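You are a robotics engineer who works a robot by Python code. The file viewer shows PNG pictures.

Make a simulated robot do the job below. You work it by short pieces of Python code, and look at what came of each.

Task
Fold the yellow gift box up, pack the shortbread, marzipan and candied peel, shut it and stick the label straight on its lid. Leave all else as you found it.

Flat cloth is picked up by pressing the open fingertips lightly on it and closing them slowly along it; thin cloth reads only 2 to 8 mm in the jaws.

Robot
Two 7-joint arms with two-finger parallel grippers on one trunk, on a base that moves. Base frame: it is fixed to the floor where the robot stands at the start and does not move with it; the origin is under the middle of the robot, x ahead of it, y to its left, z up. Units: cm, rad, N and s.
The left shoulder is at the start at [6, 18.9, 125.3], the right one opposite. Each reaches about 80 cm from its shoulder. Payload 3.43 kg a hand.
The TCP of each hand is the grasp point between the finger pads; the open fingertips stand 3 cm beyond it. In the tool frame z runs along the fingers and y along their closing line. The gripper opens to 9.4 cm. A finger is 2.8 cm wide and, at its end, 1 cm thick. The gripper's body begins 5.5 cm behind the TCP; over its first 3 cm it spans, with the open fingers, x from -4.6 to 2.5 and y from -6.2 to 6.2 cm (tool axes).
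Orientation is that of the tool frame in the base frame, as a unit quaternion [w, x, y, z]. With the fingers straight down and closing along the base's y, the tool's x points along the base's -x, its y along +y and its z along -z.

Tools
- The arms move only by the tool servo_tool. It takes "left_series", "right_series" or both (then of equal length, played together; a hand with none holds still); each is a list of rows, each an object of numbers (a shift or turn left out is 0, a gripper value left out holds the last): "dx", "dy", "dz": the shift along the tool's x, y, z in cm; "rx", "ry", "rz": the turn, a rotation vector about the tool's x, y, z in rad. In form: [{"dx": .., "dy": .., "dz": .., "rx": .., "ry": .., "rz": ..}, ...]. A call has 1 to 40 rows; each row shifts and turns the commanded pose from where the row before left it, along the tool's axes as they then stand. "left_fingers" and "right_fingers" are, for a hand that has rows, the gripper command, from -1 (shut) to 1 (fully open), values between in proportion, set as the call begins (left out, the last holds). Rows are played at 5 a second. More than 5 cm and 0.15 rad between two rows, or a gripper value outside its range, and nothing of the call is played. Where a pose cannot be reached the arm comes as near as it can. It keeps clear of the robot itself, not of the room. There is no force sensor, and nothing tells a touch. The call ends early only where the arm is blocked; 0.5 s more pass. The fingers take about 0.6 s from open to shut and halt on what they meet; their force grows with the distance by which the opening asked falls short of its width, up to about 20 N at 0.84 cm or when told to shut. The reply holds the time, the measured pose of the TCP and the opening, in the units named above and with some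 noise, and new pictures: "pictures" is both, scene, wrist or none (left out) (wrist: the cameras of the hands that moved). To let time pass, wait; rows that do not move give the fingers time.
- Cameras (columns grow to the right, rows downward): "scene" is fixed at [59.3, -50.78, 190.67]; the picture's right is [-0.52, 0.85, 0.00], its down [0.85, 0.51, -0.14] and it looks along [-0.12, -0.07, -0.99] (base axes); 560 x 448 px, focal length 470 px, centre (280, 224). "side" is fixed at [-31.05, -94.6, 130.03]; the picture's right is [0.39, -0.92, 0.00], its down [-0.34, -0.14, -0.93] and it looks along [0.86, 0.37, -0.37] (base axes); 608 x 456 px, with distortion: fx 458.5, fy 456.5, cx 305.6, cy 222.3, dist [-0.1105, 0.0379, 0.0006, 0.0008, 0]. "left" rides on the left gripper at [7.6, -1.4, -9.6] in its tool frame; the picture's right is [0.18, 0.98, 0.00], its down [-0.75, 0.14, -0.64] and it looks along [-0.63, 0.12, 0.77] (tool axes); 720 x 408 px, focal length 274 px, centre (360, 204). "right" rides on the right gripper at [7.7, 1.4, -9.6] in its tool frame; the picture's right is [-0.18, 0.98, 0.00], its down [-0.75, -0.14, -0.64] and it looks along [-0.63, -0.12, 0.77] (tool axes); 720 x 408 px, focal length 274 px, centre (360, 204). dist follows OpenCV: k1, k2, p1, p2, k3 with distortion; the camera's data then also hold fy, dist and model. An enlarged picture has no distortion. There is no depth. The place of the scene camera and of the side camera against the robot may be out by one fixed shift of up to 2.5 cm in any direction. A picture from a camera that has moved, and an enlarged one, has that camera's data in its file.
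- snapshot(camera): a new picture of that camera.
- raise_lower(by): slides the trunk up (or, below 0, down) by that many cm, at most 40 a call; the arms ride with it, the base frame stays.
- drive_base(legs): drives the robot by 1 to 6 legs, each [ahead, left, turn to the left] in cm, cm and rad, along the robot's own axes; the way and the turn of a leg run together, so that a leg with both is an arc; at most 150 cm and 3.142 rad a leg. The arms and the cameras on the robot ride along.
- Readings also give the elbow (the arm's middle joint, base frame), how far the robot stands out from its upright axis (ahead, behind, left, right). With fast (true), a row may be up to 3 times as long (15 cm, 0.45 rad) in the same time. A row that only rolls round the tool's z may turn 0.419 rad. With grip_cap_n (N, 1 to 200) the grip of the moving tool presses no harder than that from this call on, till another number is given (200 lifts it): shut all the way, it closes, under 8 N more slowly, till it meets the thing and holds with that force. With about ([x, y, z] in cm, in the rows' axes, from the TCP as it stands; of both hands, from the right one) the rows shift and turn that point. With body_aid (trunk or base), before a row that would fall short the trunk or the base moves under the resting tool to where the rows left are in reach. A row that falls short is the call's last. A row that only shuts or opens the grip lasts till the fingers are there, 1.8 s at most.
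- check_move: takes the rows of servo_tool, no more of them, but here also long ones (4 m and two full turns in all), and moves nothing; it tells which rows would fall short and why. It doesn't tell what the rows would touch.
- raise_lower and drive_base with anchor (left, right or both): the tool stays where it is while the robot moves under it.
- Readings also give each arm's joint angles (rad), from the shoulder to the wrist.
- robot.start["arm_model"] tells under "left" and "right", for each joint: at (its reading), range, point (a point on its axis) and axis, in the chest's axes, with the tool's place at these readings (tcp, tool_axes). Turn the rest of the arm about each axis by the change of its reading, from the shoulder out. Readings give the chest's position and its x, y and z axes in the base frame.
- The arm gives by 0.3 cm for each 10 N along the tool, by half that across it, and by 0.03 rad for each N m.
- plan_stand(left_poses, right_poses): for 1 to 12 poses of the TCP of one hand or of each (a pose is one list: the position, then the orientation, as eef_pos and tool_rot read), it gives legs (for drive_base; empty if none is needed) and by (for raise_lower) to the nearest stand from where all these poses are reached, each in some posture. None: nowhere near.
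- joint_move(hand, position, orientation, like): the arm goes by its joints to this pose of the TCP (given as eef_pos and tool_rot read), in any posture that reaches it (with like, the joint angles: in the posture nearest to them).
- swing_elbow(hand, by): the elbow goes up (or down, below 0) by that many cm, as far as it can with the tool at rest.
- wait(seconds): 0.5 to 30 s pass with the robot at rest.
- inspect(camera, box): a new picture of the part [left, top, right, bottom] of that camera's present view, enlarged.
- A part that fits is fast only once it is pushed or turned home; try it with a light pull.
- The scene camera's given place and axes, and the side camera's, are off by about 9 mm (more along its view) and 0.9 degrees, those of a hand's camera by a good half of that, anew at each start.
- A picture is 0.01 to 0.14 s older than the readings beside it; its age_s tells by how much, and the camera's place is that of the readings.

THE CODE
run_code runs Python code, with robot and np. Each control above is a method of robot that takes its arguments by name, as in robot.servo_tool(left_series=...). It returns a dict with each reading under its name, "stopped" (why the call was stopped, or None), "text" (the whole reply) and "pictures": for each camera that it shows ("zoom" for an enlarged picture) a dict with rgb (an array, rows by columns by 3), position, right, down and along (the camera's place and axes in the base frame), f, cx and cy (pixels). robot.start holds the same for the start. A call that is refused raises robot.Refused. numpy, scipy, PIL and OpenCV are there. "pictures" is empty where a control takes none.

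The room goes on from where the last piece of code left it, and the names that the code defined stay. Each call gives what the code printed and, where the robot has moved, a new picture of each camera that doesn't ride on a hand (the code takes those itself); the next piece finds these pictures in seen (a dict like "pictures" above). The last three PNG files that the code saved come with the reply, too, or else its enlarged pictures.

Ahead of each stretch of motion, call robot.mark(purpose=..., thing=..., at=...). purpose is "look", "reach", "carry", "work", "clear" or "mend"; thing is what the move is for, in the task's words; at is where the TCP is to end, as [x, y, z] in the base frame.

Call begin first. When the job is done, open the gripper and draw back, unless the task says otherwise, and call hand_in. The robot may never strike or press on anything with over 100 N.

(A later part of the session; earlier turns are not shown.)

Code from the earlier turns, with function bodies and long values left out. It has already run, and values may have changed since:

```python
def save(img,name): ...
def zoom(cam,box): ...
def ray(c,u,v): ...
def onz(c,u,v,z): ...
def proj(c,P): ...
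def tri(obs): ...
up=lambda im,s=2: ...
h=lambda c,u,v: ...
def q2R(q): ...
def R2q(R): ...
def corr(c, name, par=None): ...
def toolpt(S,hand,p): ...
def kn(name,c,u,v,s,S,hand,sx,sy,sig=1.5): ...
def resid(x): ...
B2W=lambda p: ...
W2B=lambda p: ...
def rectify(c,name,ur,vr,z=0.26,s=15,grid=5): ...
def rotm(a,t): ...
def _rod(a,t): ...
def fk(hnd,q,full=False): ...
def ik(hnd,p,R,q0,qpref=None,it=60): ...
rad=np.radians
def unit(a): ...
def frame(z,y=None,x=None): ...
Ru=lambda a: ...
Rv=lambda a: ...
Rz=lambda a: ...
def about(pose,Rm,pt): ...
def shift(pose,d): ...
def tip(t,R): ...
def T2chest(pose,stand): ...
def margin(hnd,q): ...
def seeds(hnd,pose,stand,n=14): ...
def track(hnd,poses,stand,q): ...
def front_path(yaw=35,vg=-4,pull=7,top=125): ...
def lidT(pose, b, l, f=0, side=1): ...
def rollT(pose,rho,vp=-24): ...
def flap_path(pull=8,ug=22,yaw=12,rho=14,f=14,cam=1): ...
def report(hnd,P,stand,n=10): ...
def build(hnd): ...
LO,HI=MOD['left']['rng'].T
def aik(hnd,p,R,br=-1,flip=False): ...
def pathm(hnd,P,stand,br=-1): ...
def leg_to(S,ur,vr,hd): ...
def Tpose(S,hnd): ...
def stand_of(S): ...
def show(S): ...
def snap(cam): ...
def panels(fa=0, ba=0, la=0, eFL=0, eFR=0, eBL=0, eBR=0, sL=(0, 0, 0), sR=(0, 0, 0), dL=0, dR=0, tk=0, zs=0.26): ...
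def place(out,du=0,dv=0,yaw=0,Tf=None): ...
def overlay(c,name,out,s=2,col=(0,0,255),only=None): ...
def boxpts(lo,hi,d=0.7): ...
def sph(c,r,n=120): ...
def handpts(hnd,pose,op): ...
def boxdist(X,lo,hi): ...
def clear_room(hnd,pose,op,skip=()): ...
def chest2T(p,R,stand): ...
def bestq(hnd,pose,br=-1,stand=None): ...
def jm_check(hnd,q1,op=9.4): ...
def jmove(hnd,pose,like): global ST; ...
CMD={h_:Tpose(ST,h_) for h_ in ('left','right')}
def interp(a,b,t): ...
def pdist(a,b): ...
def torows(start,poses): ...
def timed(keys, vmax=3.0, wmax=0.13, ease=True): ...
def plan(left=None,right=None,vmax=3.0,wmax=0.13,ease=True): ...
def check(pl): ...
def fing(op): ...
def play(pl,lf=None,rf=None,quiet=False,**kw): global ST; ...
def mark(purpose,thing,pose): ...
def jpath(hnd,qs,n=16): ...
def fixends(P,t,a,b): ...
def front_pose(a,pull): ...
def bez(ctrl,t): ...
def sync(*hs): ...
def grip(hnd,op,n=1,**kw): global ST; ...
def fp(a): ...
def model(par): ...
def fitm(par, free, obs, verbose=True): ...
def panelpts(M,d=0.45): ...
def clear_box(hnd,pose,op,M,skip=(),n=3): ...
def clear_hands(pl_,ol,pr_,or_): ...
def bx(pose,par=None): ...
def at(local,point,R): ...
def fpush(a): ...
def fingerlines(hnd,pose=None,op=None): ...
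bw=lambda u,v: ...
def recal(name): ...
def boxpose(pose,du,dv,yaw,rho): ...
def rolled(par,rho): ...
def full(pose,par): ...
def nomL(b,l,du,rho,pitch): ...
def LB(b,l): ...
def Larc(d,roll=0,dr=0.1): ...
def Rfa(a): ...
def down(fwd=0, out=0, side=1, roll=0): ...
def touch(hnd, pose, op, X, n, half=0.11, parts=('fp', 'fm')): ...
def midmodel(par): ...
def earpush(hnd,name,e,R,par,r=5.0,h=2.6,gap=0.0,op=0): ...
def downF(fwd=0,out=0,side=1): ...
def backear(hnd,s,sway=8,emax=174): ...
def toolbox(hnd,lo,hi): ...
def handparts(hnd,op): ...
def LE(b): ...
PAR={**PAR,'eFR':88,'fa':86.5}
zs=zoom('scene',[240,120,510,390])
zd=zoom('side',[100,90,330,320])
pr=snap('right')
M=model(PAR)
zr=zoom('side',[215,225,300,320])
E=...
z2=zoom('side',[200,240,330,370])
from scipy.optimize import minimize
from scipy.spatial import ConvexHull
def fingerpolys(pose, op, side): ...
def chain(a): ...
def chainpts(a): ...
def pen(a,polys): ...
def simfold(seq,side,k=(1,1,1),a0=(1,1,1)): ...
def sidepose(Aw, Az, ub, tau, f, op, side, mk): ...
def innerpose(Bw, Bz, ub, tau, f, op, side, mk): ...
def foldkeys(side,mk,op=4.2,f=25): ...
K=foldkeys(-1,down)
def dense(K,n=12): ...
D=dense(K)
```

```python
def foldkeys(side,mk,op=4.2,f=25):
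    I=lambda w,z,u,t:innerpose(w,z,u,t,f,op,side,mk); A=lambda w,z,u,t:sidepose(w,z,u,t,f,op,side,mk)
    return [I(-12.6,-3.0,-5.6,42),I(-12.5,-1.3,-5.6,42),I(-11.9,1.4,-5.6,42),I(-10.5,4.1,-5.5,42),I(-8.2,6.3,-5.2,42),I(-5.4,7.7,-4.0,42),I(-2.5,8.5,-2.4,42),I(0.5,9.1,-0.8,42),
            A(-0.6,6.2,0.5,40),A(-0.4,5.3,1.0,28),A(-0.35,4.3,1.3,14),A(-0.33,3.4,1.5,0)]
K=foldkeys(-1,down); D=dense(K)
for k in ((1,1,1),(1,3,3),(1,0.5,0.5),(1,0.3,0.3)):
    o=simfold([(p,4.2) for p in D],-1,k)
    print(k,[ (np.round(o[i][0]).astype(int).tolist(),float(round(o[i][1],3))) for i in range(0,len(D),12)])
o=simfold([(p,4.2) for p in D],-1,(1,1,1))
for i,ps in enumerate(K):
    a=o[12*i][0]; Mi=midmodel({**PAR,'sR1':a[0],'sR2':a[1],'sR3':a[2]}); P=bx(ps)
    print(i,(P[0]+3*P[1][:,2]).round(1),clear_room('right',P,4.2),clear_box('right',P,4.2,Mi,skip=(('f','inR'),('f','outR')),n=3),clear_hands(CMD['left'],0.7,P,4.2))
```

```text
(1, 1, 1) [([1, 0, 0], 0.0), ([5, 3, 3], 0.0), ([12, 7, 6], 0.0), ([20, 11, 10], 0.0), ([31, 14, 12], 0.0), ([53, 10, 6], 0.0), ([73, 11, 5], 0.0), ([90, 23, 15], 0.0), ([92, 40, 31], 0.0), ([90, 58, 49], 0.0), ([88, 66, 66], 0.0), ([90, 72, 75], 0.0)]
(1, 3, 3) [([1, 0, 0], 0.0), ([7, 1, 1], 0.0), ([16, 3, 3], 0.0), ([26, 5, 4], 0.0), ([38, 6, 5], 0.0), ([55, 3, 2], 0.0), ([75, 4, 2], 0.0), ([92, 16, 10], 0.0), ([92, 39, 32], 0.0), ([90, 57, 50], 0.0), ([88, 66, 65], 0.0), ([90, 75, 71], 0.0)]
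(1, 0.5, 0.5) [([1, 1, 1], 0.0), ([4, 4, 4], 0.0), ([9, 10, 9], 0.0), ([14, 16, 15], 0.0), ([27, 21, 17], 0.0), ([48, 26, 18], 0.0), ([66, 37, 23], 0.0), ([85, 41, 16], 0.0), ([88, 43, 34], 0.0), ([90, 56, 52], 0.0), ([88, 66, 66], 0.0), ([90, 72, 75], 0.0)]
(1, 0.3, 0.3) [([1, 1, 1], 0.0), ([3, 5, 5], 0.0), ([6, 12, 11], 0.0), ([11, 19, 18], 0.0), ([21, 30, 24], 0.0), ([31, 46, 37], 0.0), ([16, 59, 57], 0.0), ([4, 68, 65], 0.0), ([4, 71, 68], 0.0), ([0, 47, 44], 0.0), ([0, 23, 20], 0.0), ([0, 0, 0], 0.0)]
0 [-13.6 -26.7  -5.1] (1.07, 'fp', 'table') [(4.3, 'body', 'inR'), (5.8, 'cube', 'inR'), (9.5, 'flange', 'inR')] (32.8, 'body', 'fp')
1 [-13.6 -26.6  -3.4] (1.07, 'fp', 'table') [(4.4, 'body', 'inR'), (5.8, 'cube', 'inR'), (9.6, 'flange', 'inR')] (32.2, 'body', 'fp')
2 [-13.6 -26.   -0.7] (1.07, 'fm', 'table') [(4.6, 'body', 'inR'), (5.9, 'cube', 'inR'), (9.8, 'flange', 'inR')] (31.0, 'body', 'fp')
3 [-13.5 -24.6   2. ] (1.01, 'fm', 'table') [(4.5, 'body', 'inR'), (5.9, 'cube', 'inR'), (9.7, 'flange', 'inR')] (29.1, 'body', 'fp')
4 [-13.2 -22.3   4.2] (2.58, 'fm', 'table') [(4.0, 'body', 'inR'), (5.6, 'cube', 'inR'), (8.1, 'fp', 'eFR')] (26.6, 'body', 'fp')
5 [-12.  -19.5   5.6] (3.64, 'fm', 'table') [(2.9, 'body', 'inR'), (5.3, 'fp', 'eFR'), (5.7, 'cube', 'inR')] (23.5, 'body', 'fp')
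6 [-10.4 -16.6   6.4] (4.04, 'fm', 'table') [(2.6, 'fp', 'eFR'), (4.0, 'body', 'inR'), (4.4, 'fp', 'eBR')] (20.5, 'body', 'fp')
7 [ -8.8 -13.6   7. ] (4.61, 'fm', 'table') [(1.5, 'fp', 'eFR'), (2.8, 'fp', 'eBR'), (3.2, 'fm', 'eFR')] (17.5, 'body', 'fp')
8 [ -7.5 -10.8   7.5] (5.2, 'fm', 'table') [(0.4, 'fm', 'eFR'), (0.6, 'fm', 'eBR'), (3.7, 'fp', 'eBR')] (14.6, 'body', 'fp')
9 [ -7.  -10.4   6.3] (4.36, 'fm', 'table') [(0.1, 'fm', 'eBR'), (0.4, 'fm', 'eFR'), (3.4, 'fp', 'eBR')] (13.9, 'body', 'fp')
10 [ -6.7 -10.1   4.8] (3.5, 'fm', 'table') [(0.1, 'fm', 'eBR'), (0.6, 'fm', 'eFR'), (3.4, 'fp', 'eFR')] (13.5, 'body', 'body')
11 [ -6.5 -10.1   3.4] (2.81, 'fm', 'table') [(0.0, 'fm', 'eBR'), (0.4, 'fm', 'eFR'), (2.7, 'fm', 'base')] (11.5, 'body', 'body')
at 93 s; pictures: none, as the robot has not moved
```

```python
from scipy.interpolate import CubicSpline
from scipy.spatial.transform import RotationSpline
def spl(keys,n=5):
    # smooth curve through poses (first is the start); gives the poses after the start
    d=np.array([max(np.linalg.norm(a[0]-b[0]),15*pdist(a,b)[1],0.05)**0.6 for a,b in zip(keys[:-1],keys[1:])]); t=np.r_[0,np.cumsum(d)]
    tp=np.array([k[0]+3*k[1][:,2] for k in keys]); cs=CubicSpline(t,tp,bc_type='natural'); out=[]
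    for i in range(len(keys)-1):
        for s in np.arange(1,n+1)/n:
            R=interp(keys[i],keys[i+1],s)[1]; out.append(tip(cs(t[i]+s*d[i]),R))
    return out
sync('right')
R42=down(25,42,-1); KR=[bx(p) for p in K]
appr=[CMD['right'],tip([-7,-21,5.2],down(20,38,-1)),tip([-12.3,-28.8,3.8],R42),tip([-13.6,-31.2,-1.2],R42),tip([-13.6,-29.6,-4.6],R42),tip([-13.6,-26.9,-5.0],R42)]
S=spl(appr+KR[1:5],4)
M0=midmodel({**PAR,'sR1':1})
for i,P in enumerate(S[:22]): print(i,(P[0]+3*P[1][:,2]).round(1),clear_room('right',P,4.2),clear_box('right',P,4.2,M0,n=2))
pl=plan(right=S,vmax=[3.2]*12+[2.2]*8+[1.8]*16); print(len(pl['right'])); check(pl)
pl2=plan(right=S+spl(KR[4:],4),vmax=2.0); check(pl2)
```

```text
0 [ -4.8 -16.7   3.5] (1.4, 'fm', 'table') [(1.2, 'fm', 'outR'), (1.3, 'fm', 'inR')]
1 [ -5.4 -18.1   4.2] (2.05, 'fm', 'table') [(1.8, 'fm', 'inR'), (2.3, 'fm', 'outR')]
2 [ -6.1 -19.5   4.8] (2.59, 'fm', 'table') [(2.3, 'fm', 'inR'), (3.5, 'fm', 'outR')]
3 [ -7.  -21.    5.2] (2.99, 'fm', 'table') [(2.7, 'fm', 'inR'), (4.8, 'fm', 'outR')]
4 [ -8.3 -23.    5.5] (3.19, 'fm', 'table') [(2.9, 'fm', 'inR'), (6.2, 'fp', 'inR')]
5 [ -9.8 -25.1   5.3] (3.03, 'fm', 'table') [(2.8, 'fm', 'inR'), (6.1, 'fp', 'inR')]
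6 [-11.2 -27.1   4.8] (2.68, 'fm', 'table') [(3.3, 'fm', 'inR'), (5.5, 'fp', 'inR')]
7 [-12.3 -28.8   3.8] (1.93, 'fm', 'table') [(4.0, 'fm', 'inR'), (4.5, 'fp', 'inR')]
8 [-12.9 -29.8   2.8] (1.06, 'fm', 'table') [(3.8, 'fp', 'inR'), (4.7, 'fm', 'inR')]
9 [-13.3 -30.5   1.5] (0.69, 'fm', 'table') [(3.1, 'fp', 'inR'), (5.4, 'fm', 'inR')]
10 [-13.5 -31.    0.2] (0.91, 'fm', 'table') [(2.5, 'fp', 'inR'), (6.2, 'fm', 'inR')]
11 [-13.6 -31.2  -1.2] (1.03, 'fm', 'table') [(2.2, 'fp', 'inR'), (6.9, 'fm', 'inR')]
12 [-13.6 -31.1  -2.2] (1.06, 'fp', 'table') [(2.2, 'fp', 'inR'), (7.3, 'fm', 'inR')]
13 [-13.6 -30.8  -3.2] (1.06, 'fp', 'table') [(2.5, 'fp', 'inR'), (7.7, 'fm', 'inR')]
14 [-13.6 -30.3  -4. ] (1.05, 'fp', 'table') [(2.7, 'fp', 'inR'), (7.5, 'body', 'inR')]
15 [-13.6 -29.6  -4.6] (1.03, 'fp', 'table') [(2.2, 'fp', 'inR'), (6.6, 'body', 'inR')]
16 [-13.6 -28.9  -5. ] (1.02, 'fp', 'table') [(1.8, 'fp', 'inR'), (5.8, 'body', 'inR')]
17 [-13.6 -28.1  -5.2] (1.01, 'fp', 'table') [(1.3, 'fp', 'inR'), (5.2, 'body', 'inR')]
18 [-13.6 -27.4  -5.2] (1.02, 'fp', 'table') [(0.8, 'fp', 'inR'), (4.7, 'body', 'inR')]
19 [-13.6 -26.9  -5. ] (1.03, 'fp', 'table') [(0.3, 'fp', 'inR'), (4.5, 'body', 'inR')]
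20 [-13.6 -26.7  -4.7] (1.04, 'fp', 'table') [(0.1, 'fp', 'inR'), (4.6, 'body', 'inR')]
21 [-13.6 -26.6  -4.3] (1.05, 'fp', 'table') [(0.1, 'fp', 'inR'), (4.9, 'body', 'inR')]
18
check: every row is in reach
check: every row is in reach
at 93 s; pictures: scene, side
```

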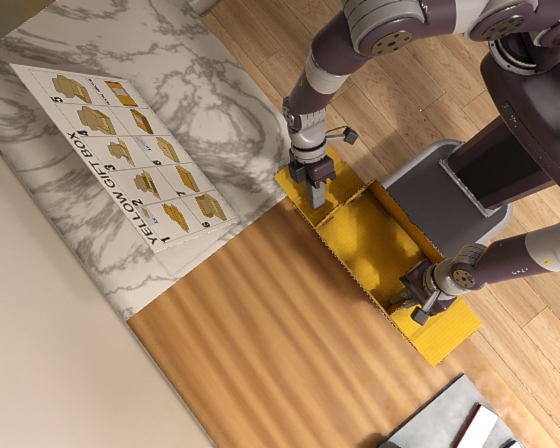

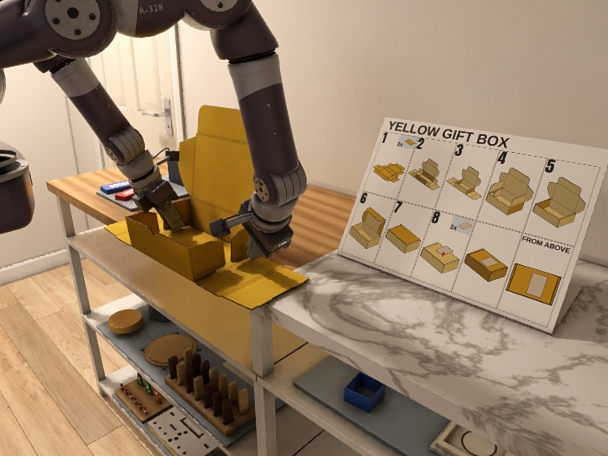

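```python
appr=[CMD['right'],tip([-7.3,-21,5.3],down(20,38,-1)),tip([-13.0,-28.6,4.2],R42),tip([-13.9,-31.0,-1.2],R42),tip([-13.7,-29.6,-4.5],R42),tip([-13.6,-26.9,-5.0],R42)]
S=spl(appr+KR[1:5],4)
print(min(clear_room('right',P,4.2) for P in S))
pl=plan(right=S,vmax=[3.0]*12+[2.0]*8+[1.7]*16)
mark('work','right side wall of the gift box',S[-1])
play(pl,rf=4.2)
zs=zoom('scene',[240,120,510,390]); zd=zoom('side',[100,90,330,320]); pr=snap('right')
M=model({**PAR,'sR1':31,'sR2':14,'sR3':12})
save(overlay(zs,'scene',M),'a.png'); save(overlay(zd,'side',M),'b.png'); save(overlay(pr,'right',M),'c.png')
```

```text
(1.01, 'fm', 'table')
t 97.0 stopped None stand [-51.75   6.13  -0.49 125.92]
  left tcp [-5.48 11.76  3.55] tip [-4.17 11.75  0.85] z [ 0.435 -0.002 -0.9  ] y [ 0.    -1.     0.003] open 0.66 q [-0.4   0.28  1.66  0.71 -1.14  0.18 -1.64]
  right tcp [-14.06 -24.14   6.46] tip [-13.09 -22.26   4.34] z [ 0.326  0.629 -0.706] y [0.002 0.746 0.666] open 4.12 q [ 0.76  1.06  0.17  1.86 -1.92 -0.8   1.3 ]
  err right [0.16 0.07 0.13] rot [-0.3  0.1  0.1] rows 19
at 97 s; pictures: scene, side, a.png, b.png, c.png
```

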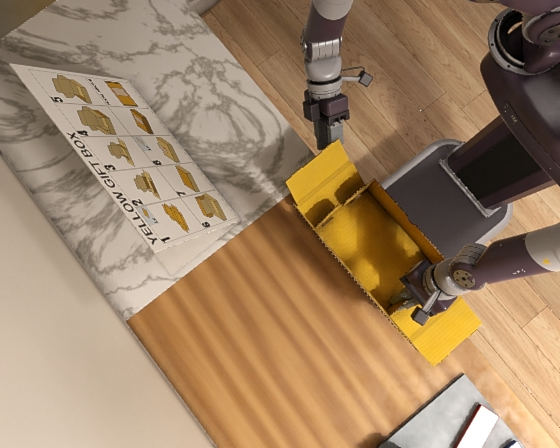

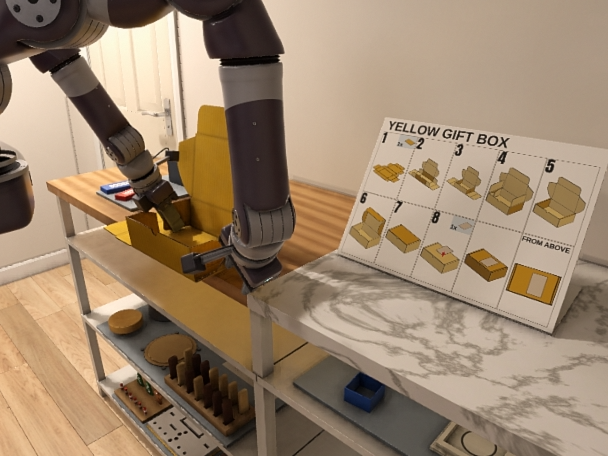

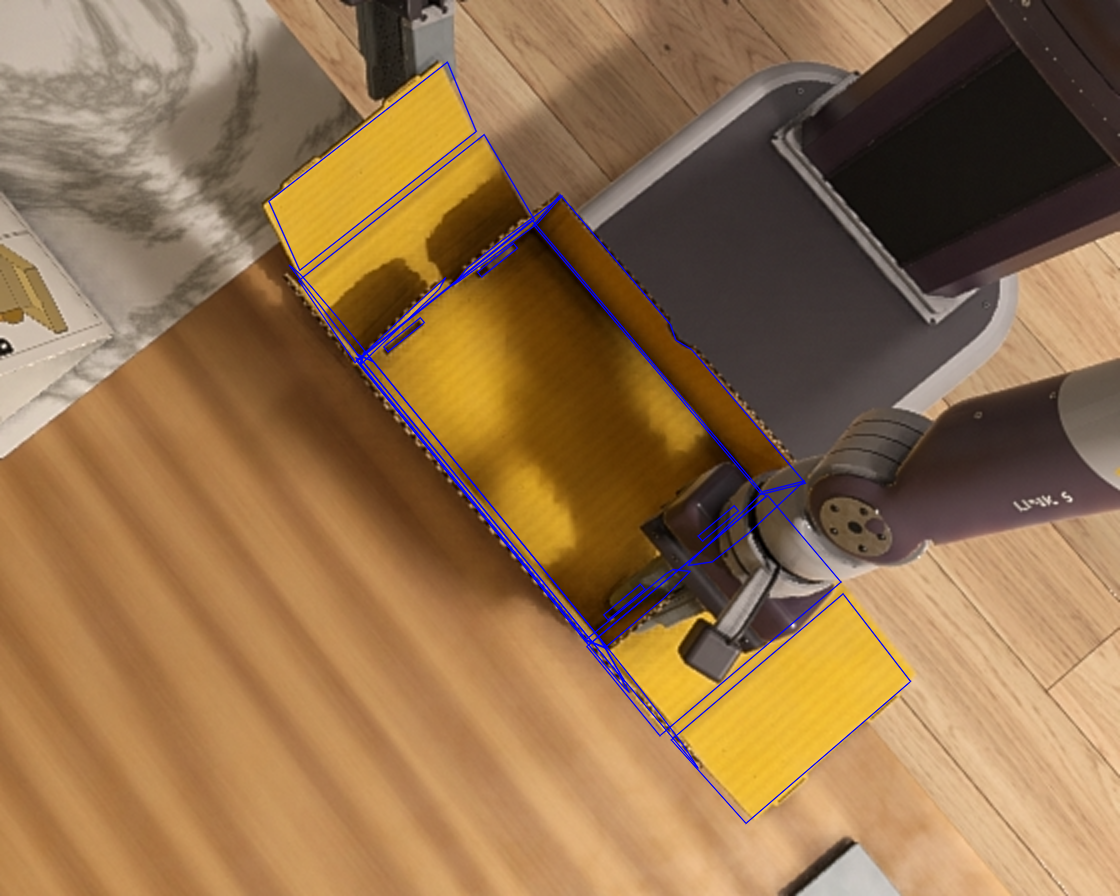

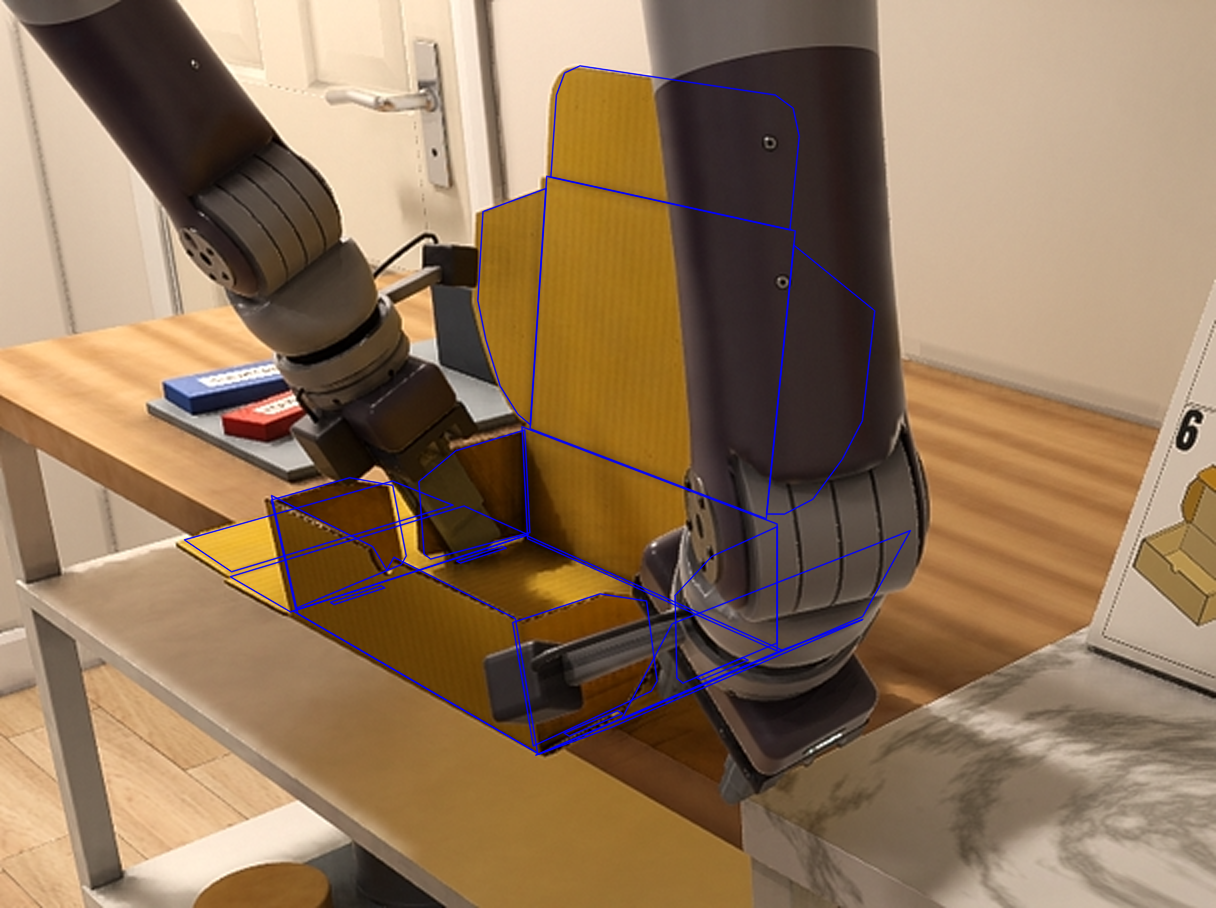

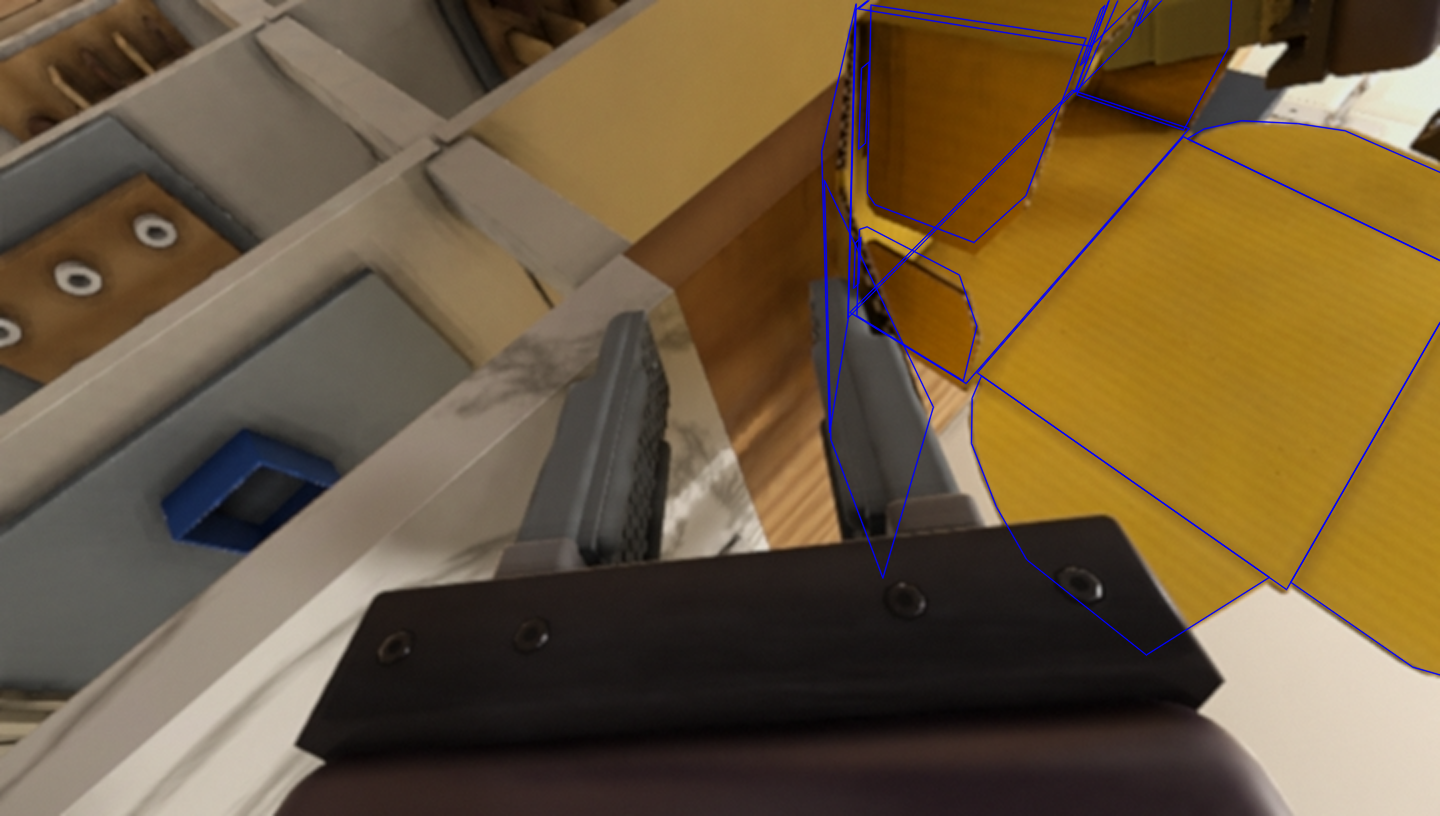

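```python
S=spl([CMD['right']]+KR[5:10],4)
pl=plan(right=S,vmax=1.6,wmax=0.08)
mark('work','right side wall of the gift box',S[-1])
play(pl)
zs=zoom('scene',[240,120,510,390]); zd=zoom('side',[100,90,330,320]); pr=snap('right')
M=model({**PAR,'sR1':90,'sR2':57,'sR3':50})
save(overlay(zs,'scene',M,only=['outR','inR','base','front']),'a.png'); save(overlay(zd,'side',M,only=['outR','inR','base','front']),'b.png'); save(up(pr['rgb'],2),'c.png')
```

```text
t 99.9 stopped None stand [-51.8    6.32  -0.49 125.78]
  left tcp [-5.38 11.85  3.47] tip [-4.08 11.85  0.77] z [ 0.433  0.001 -0.901] y [ 0.009 -1.     0.003] open 0.69 q [-0.4   0.29  1.65  0.71 -1.14  0.19 -1.63]
  right tcp [ -8.12 -11.44   9.06] tip [ -6.98 -10.14   6.61] z [ 0.38   0.434 -0.817] y [0.001 0.883 0.469] open 4.18 q [ 0.25  0.8   0.31  2.01 -1.13 -0.61  0.98]
  err right [0.05 0.22 0.32] rot [-0.   0.1  0. ] rows 13
at 100 s; pictures: scene, side, a.png, b.png, c.png
```

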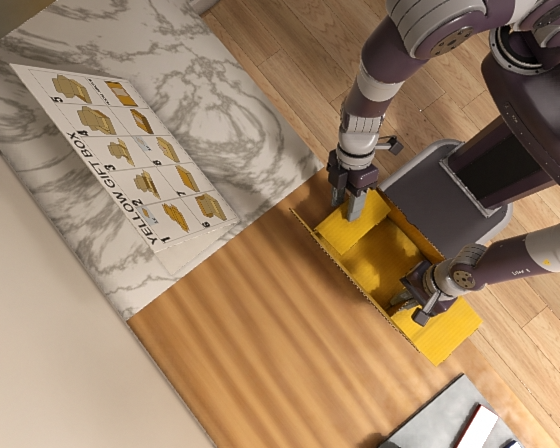

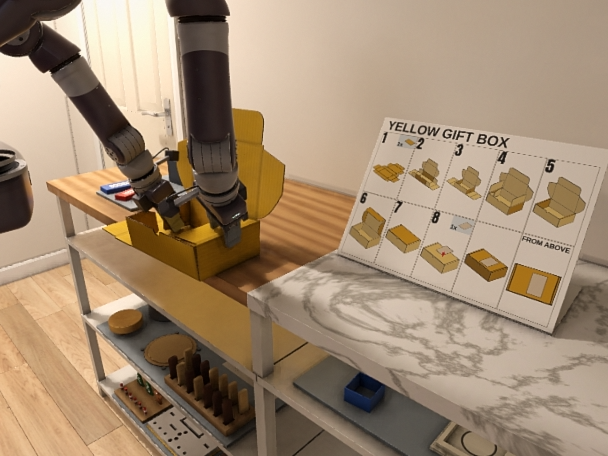

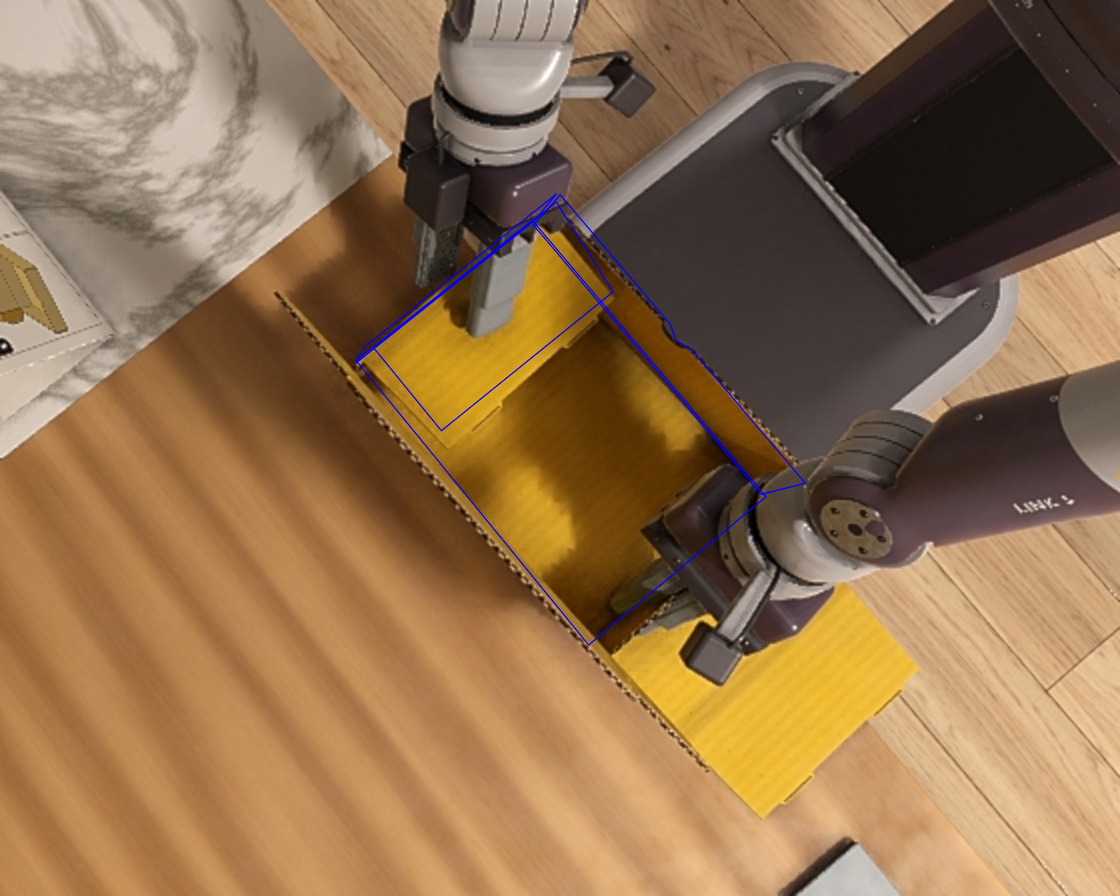

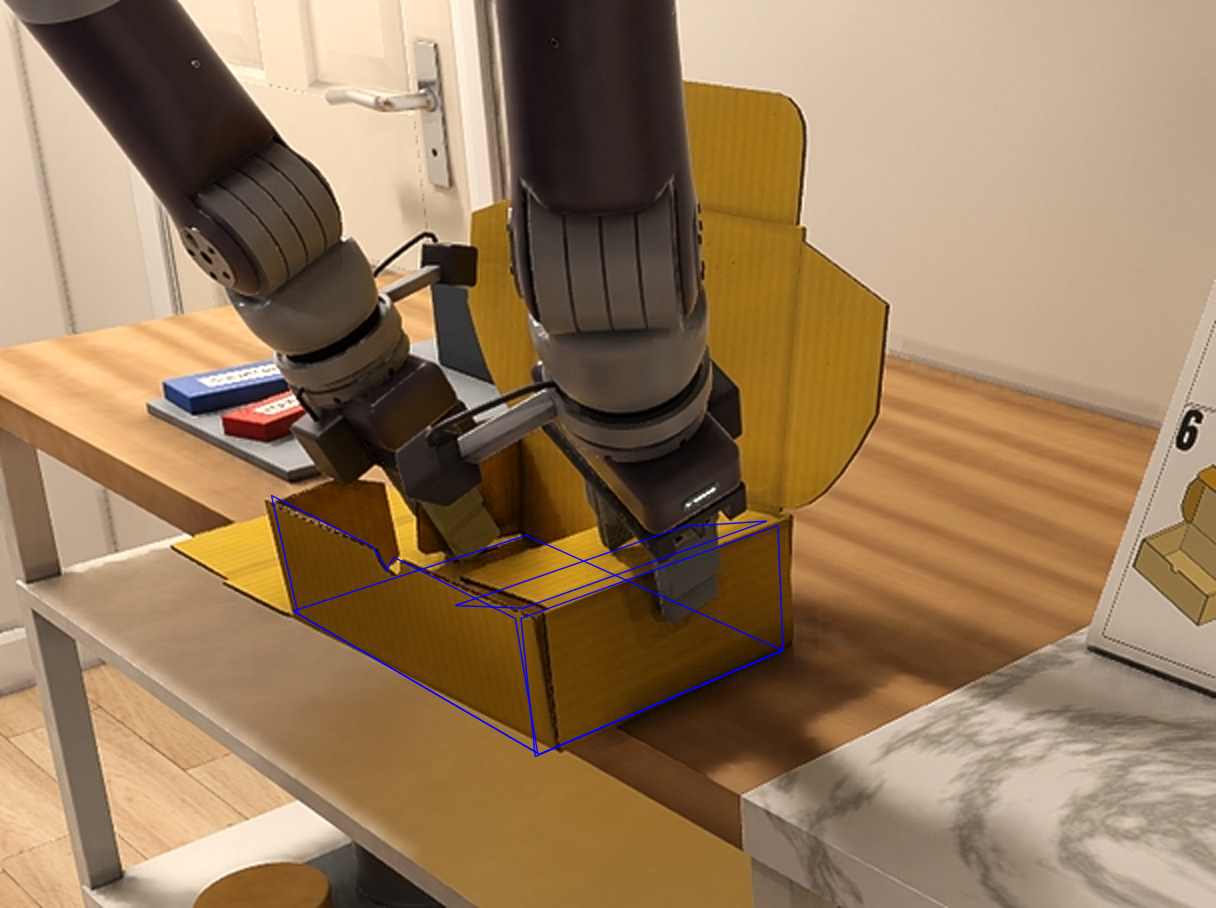

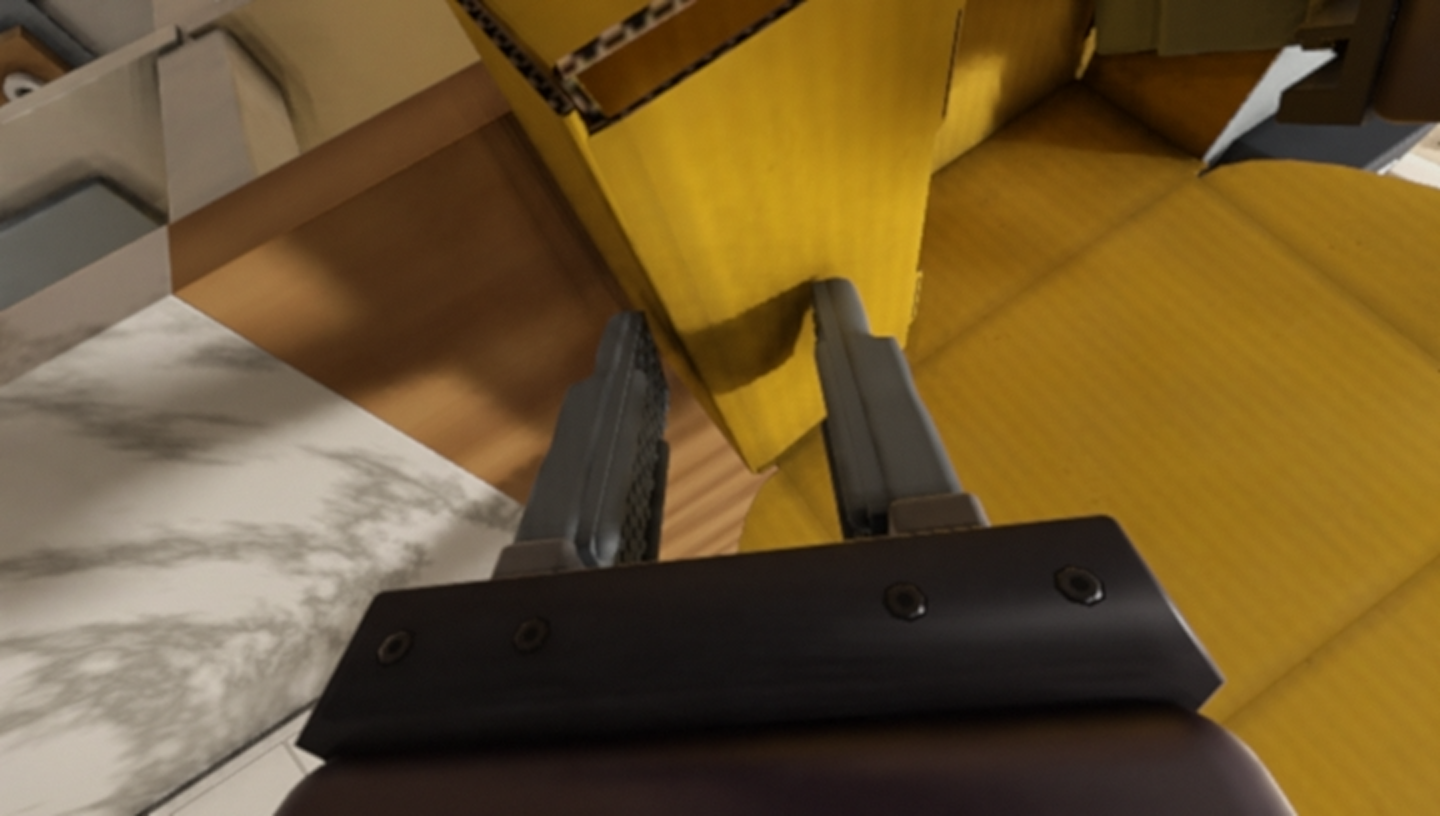

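```python
obs=[('side',zd,'base',3,296,616),('side',zd,'outR',0,556,750),('side',zd,'outR',1,546,611),('side',zd,'outR',2,790,514),('side',zd,'outR',3,789,647),('side',zd,'inL',1,171,547),
('scene',zs,'inL',1,917,668),('scene',zs,'inL',2,762,818),('scene',zs,'inR',2,450,447),('side',zd,'inR',2,652,508) if 0 else ('side',zd,'inR',1,460,578),('side',zd,'front',5,272,500)]
P2=fitm({**PAR,'sR1':90,'sR2':52,'sR3':45},['du','dv','yaw','sR1','sR3','fa'],obs)
M=model(P2)
z3=zoom('scene',[300,150,420,270]); z4=zoom('side',[160,190,280,300])
save(overlay(z3,'scene',M,only=['outR','inR','base','front','back']),'a.png'); save(overlay(z4,'side',M,only=['outR','inR','base','front','eFR']),'b.png'); save(overlay(pr,'right',M,only=['outR','inR','front','back','eFR']),'c.png')
```

```text
{'du': -7.59, 'fa': 86.29, 'dv': 0.01, 'yaw': 2.96, 'eFL': 86.84, 'eFR': 88, 'ba': 87, 'la': -7.5, 'dL': 0.11, 'dR': 1.05, 'eBR': 85, 'eBL': 90.02, 'sR1': 91.49, 'sR2': 52, 'sR3': 42.64}
res [-3. -2.  2.  1. -4.  2. -6.  3.  3. -5.  0. -1.  1. -1. -0. -0. -5. -1.
  3. -1. -1. -2.]
at 100 s; pictures: a.png, b.png, c.png
```

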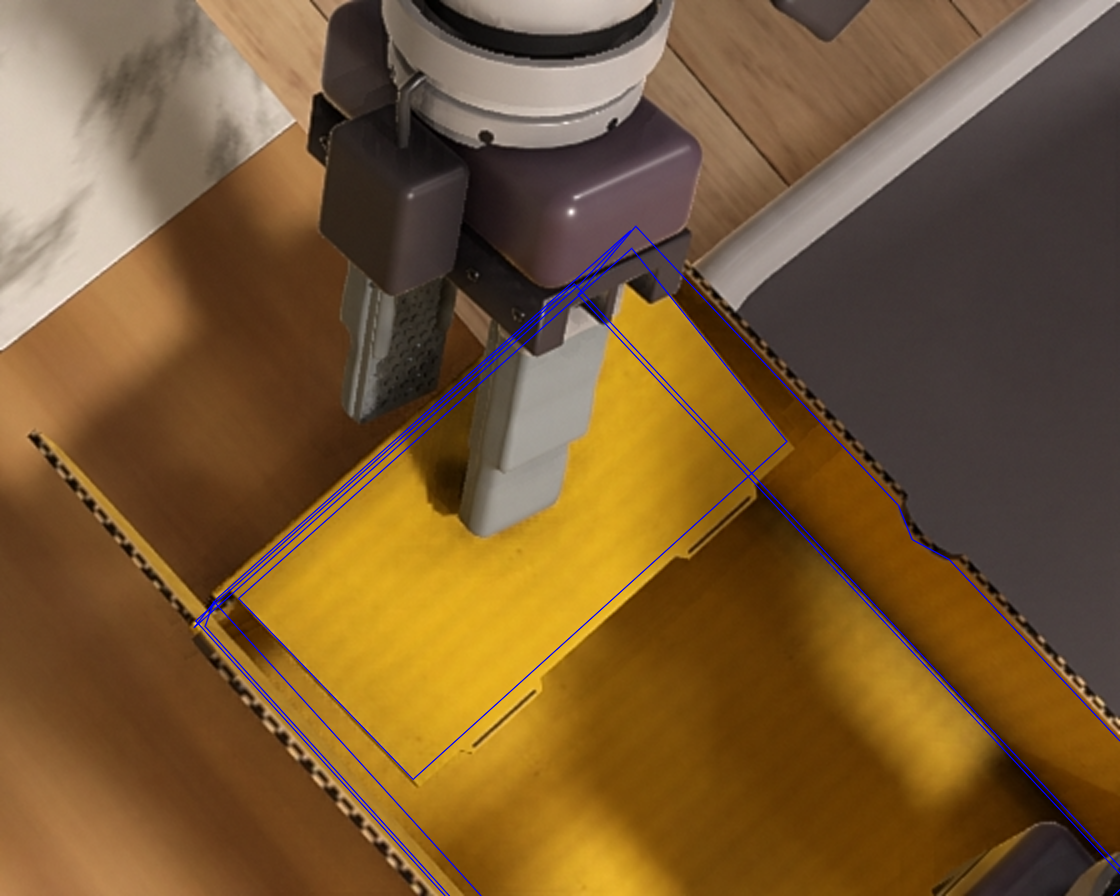

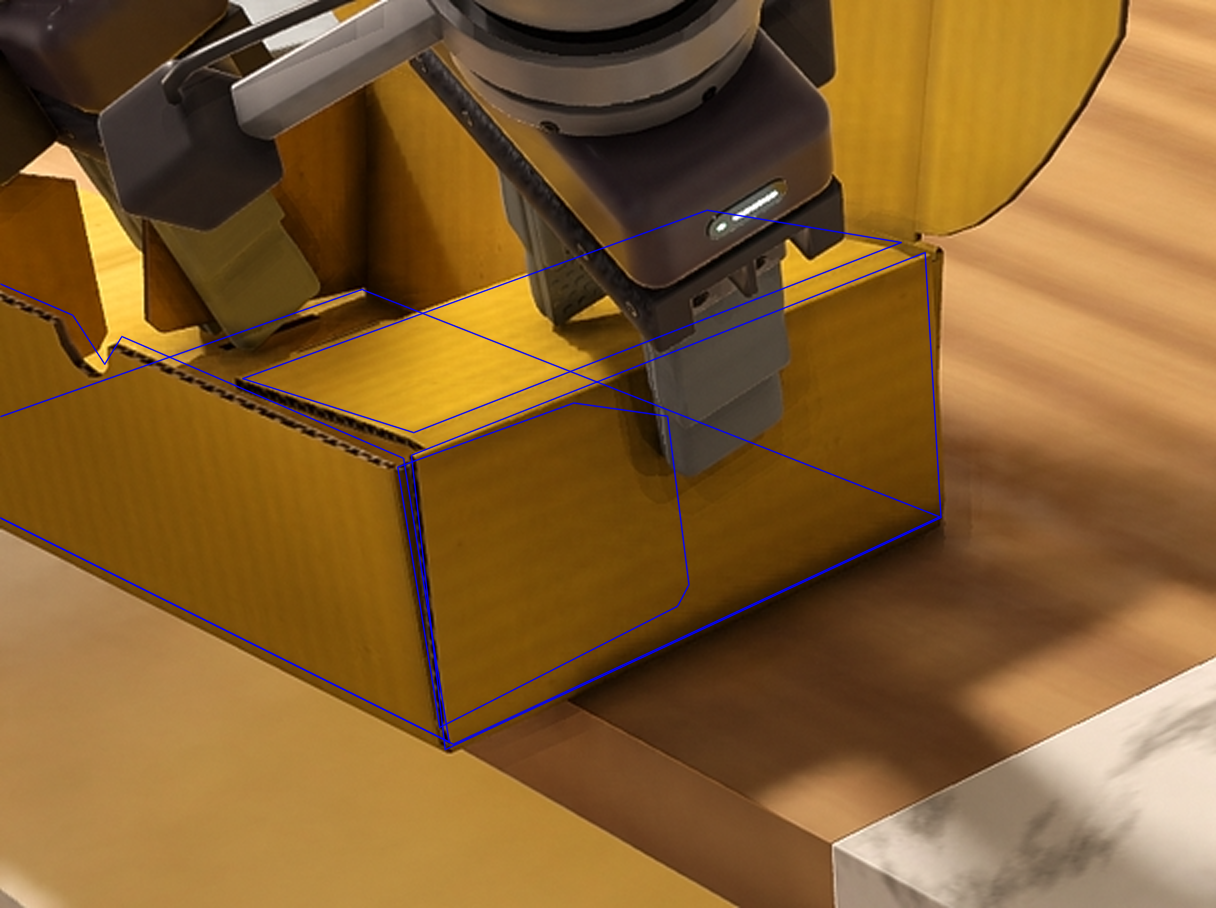

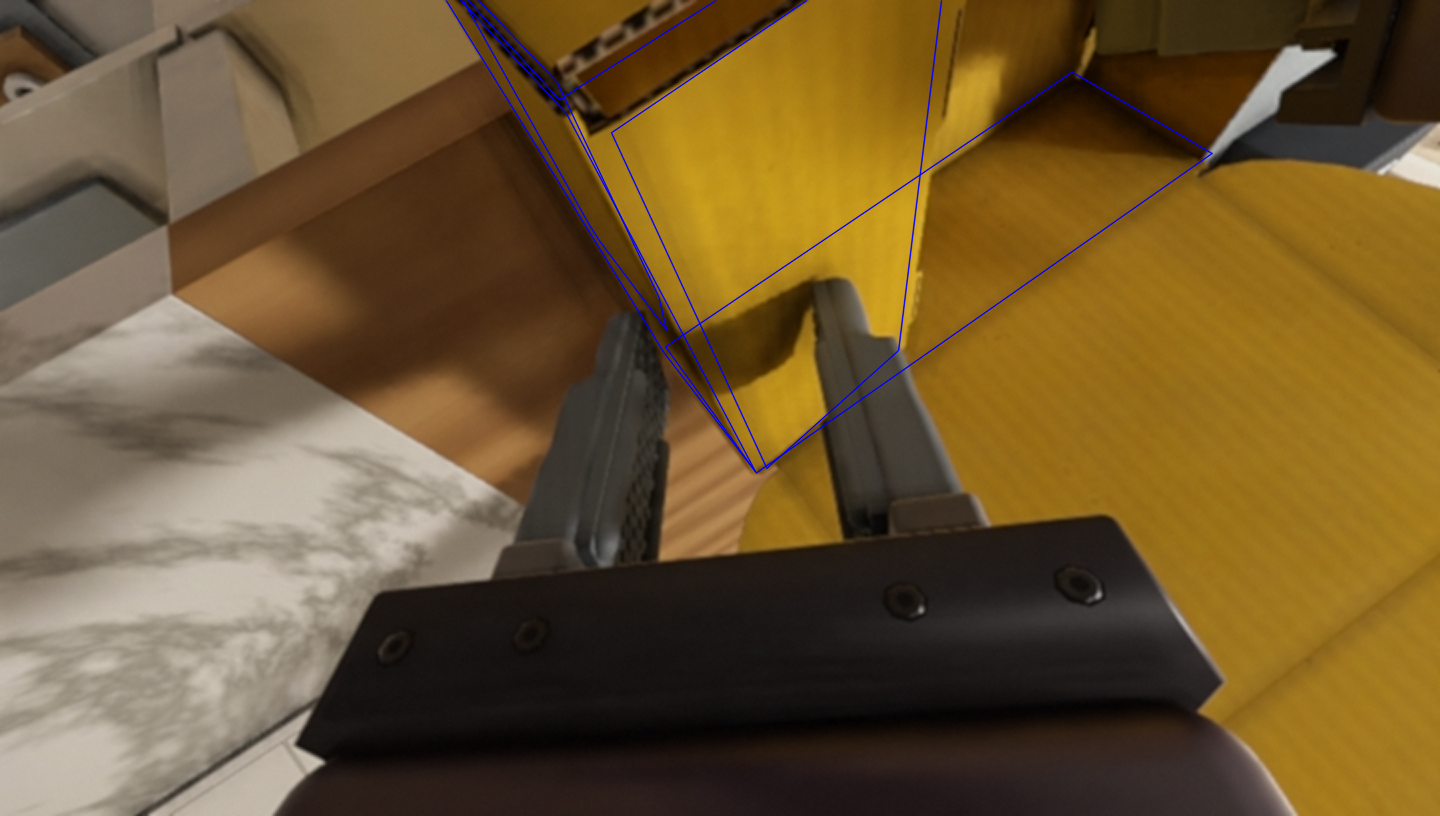

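```python
PAR.update(du=P2['du'],dv=P2['dv'],yaw=P2['yaw'],fa=86.0,sR1=90,sR2=52,sR3=43)
sync('right')
A=lambda w,z,u,t,op=4.2:bx(sidepose(w,z,u,t,25,op,-1,down))
S=spl([CMD['right'],A(-0.3,4.4,0.9,15),A(-0.45,3.5,1.2,4),A(-0.8,3.0,1.4,0)],4)
pl=plan(right=S,vmax=1.2,wmax=0.07); check(pl)
mark('work','right inner wall of the gift box',S[-1])
play(pl)
z3=zoom('scene',[300,150,420,270]); z4=zoom('side',[160,190,280,300]); pr=snap('right')
M=model({**PAR,'sR1':87,'sR2':77,'sR3':75})
save(overlay(z3,'scene',M,only=['outR','inR','base','front','back']),'a.png'); save(overlay(z4,'side',M,only=['outR','inR','base','front']),'b.png'); save(up(pr['rgb'],2),'c.png')
```

```text
check: every row is in reach
t 102.0 stopped None stand [-51.65   6.39  -0.49 125.92]
  left tcp [-5.41 11.83  3.45] tip [-4.11 11.82  0.75] z [ 0.434 -0.002 -0.901] y [ 0.004 -1.     0.004] open 0.69 q [-0.4   0.28  1.66  0.7  -1.14  0.19 -1.63]
  right tcp [ -6.84 -10.45   5.51] tip [ -5.57 -10.39   2.79] z [ 0.423  0.021 -0.906] y [-0.045  0.999  0.002] open 4.18 q [-0.06  0.71  0.57  1.84  0.   -0.43  0.  ]
  err right [ 0.07  0.02 -0.21] rot [ 0.1 -0.1 -0.4] rows 9
at 102 s; pictures: scene, side, a.png, b.png, c.png
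```

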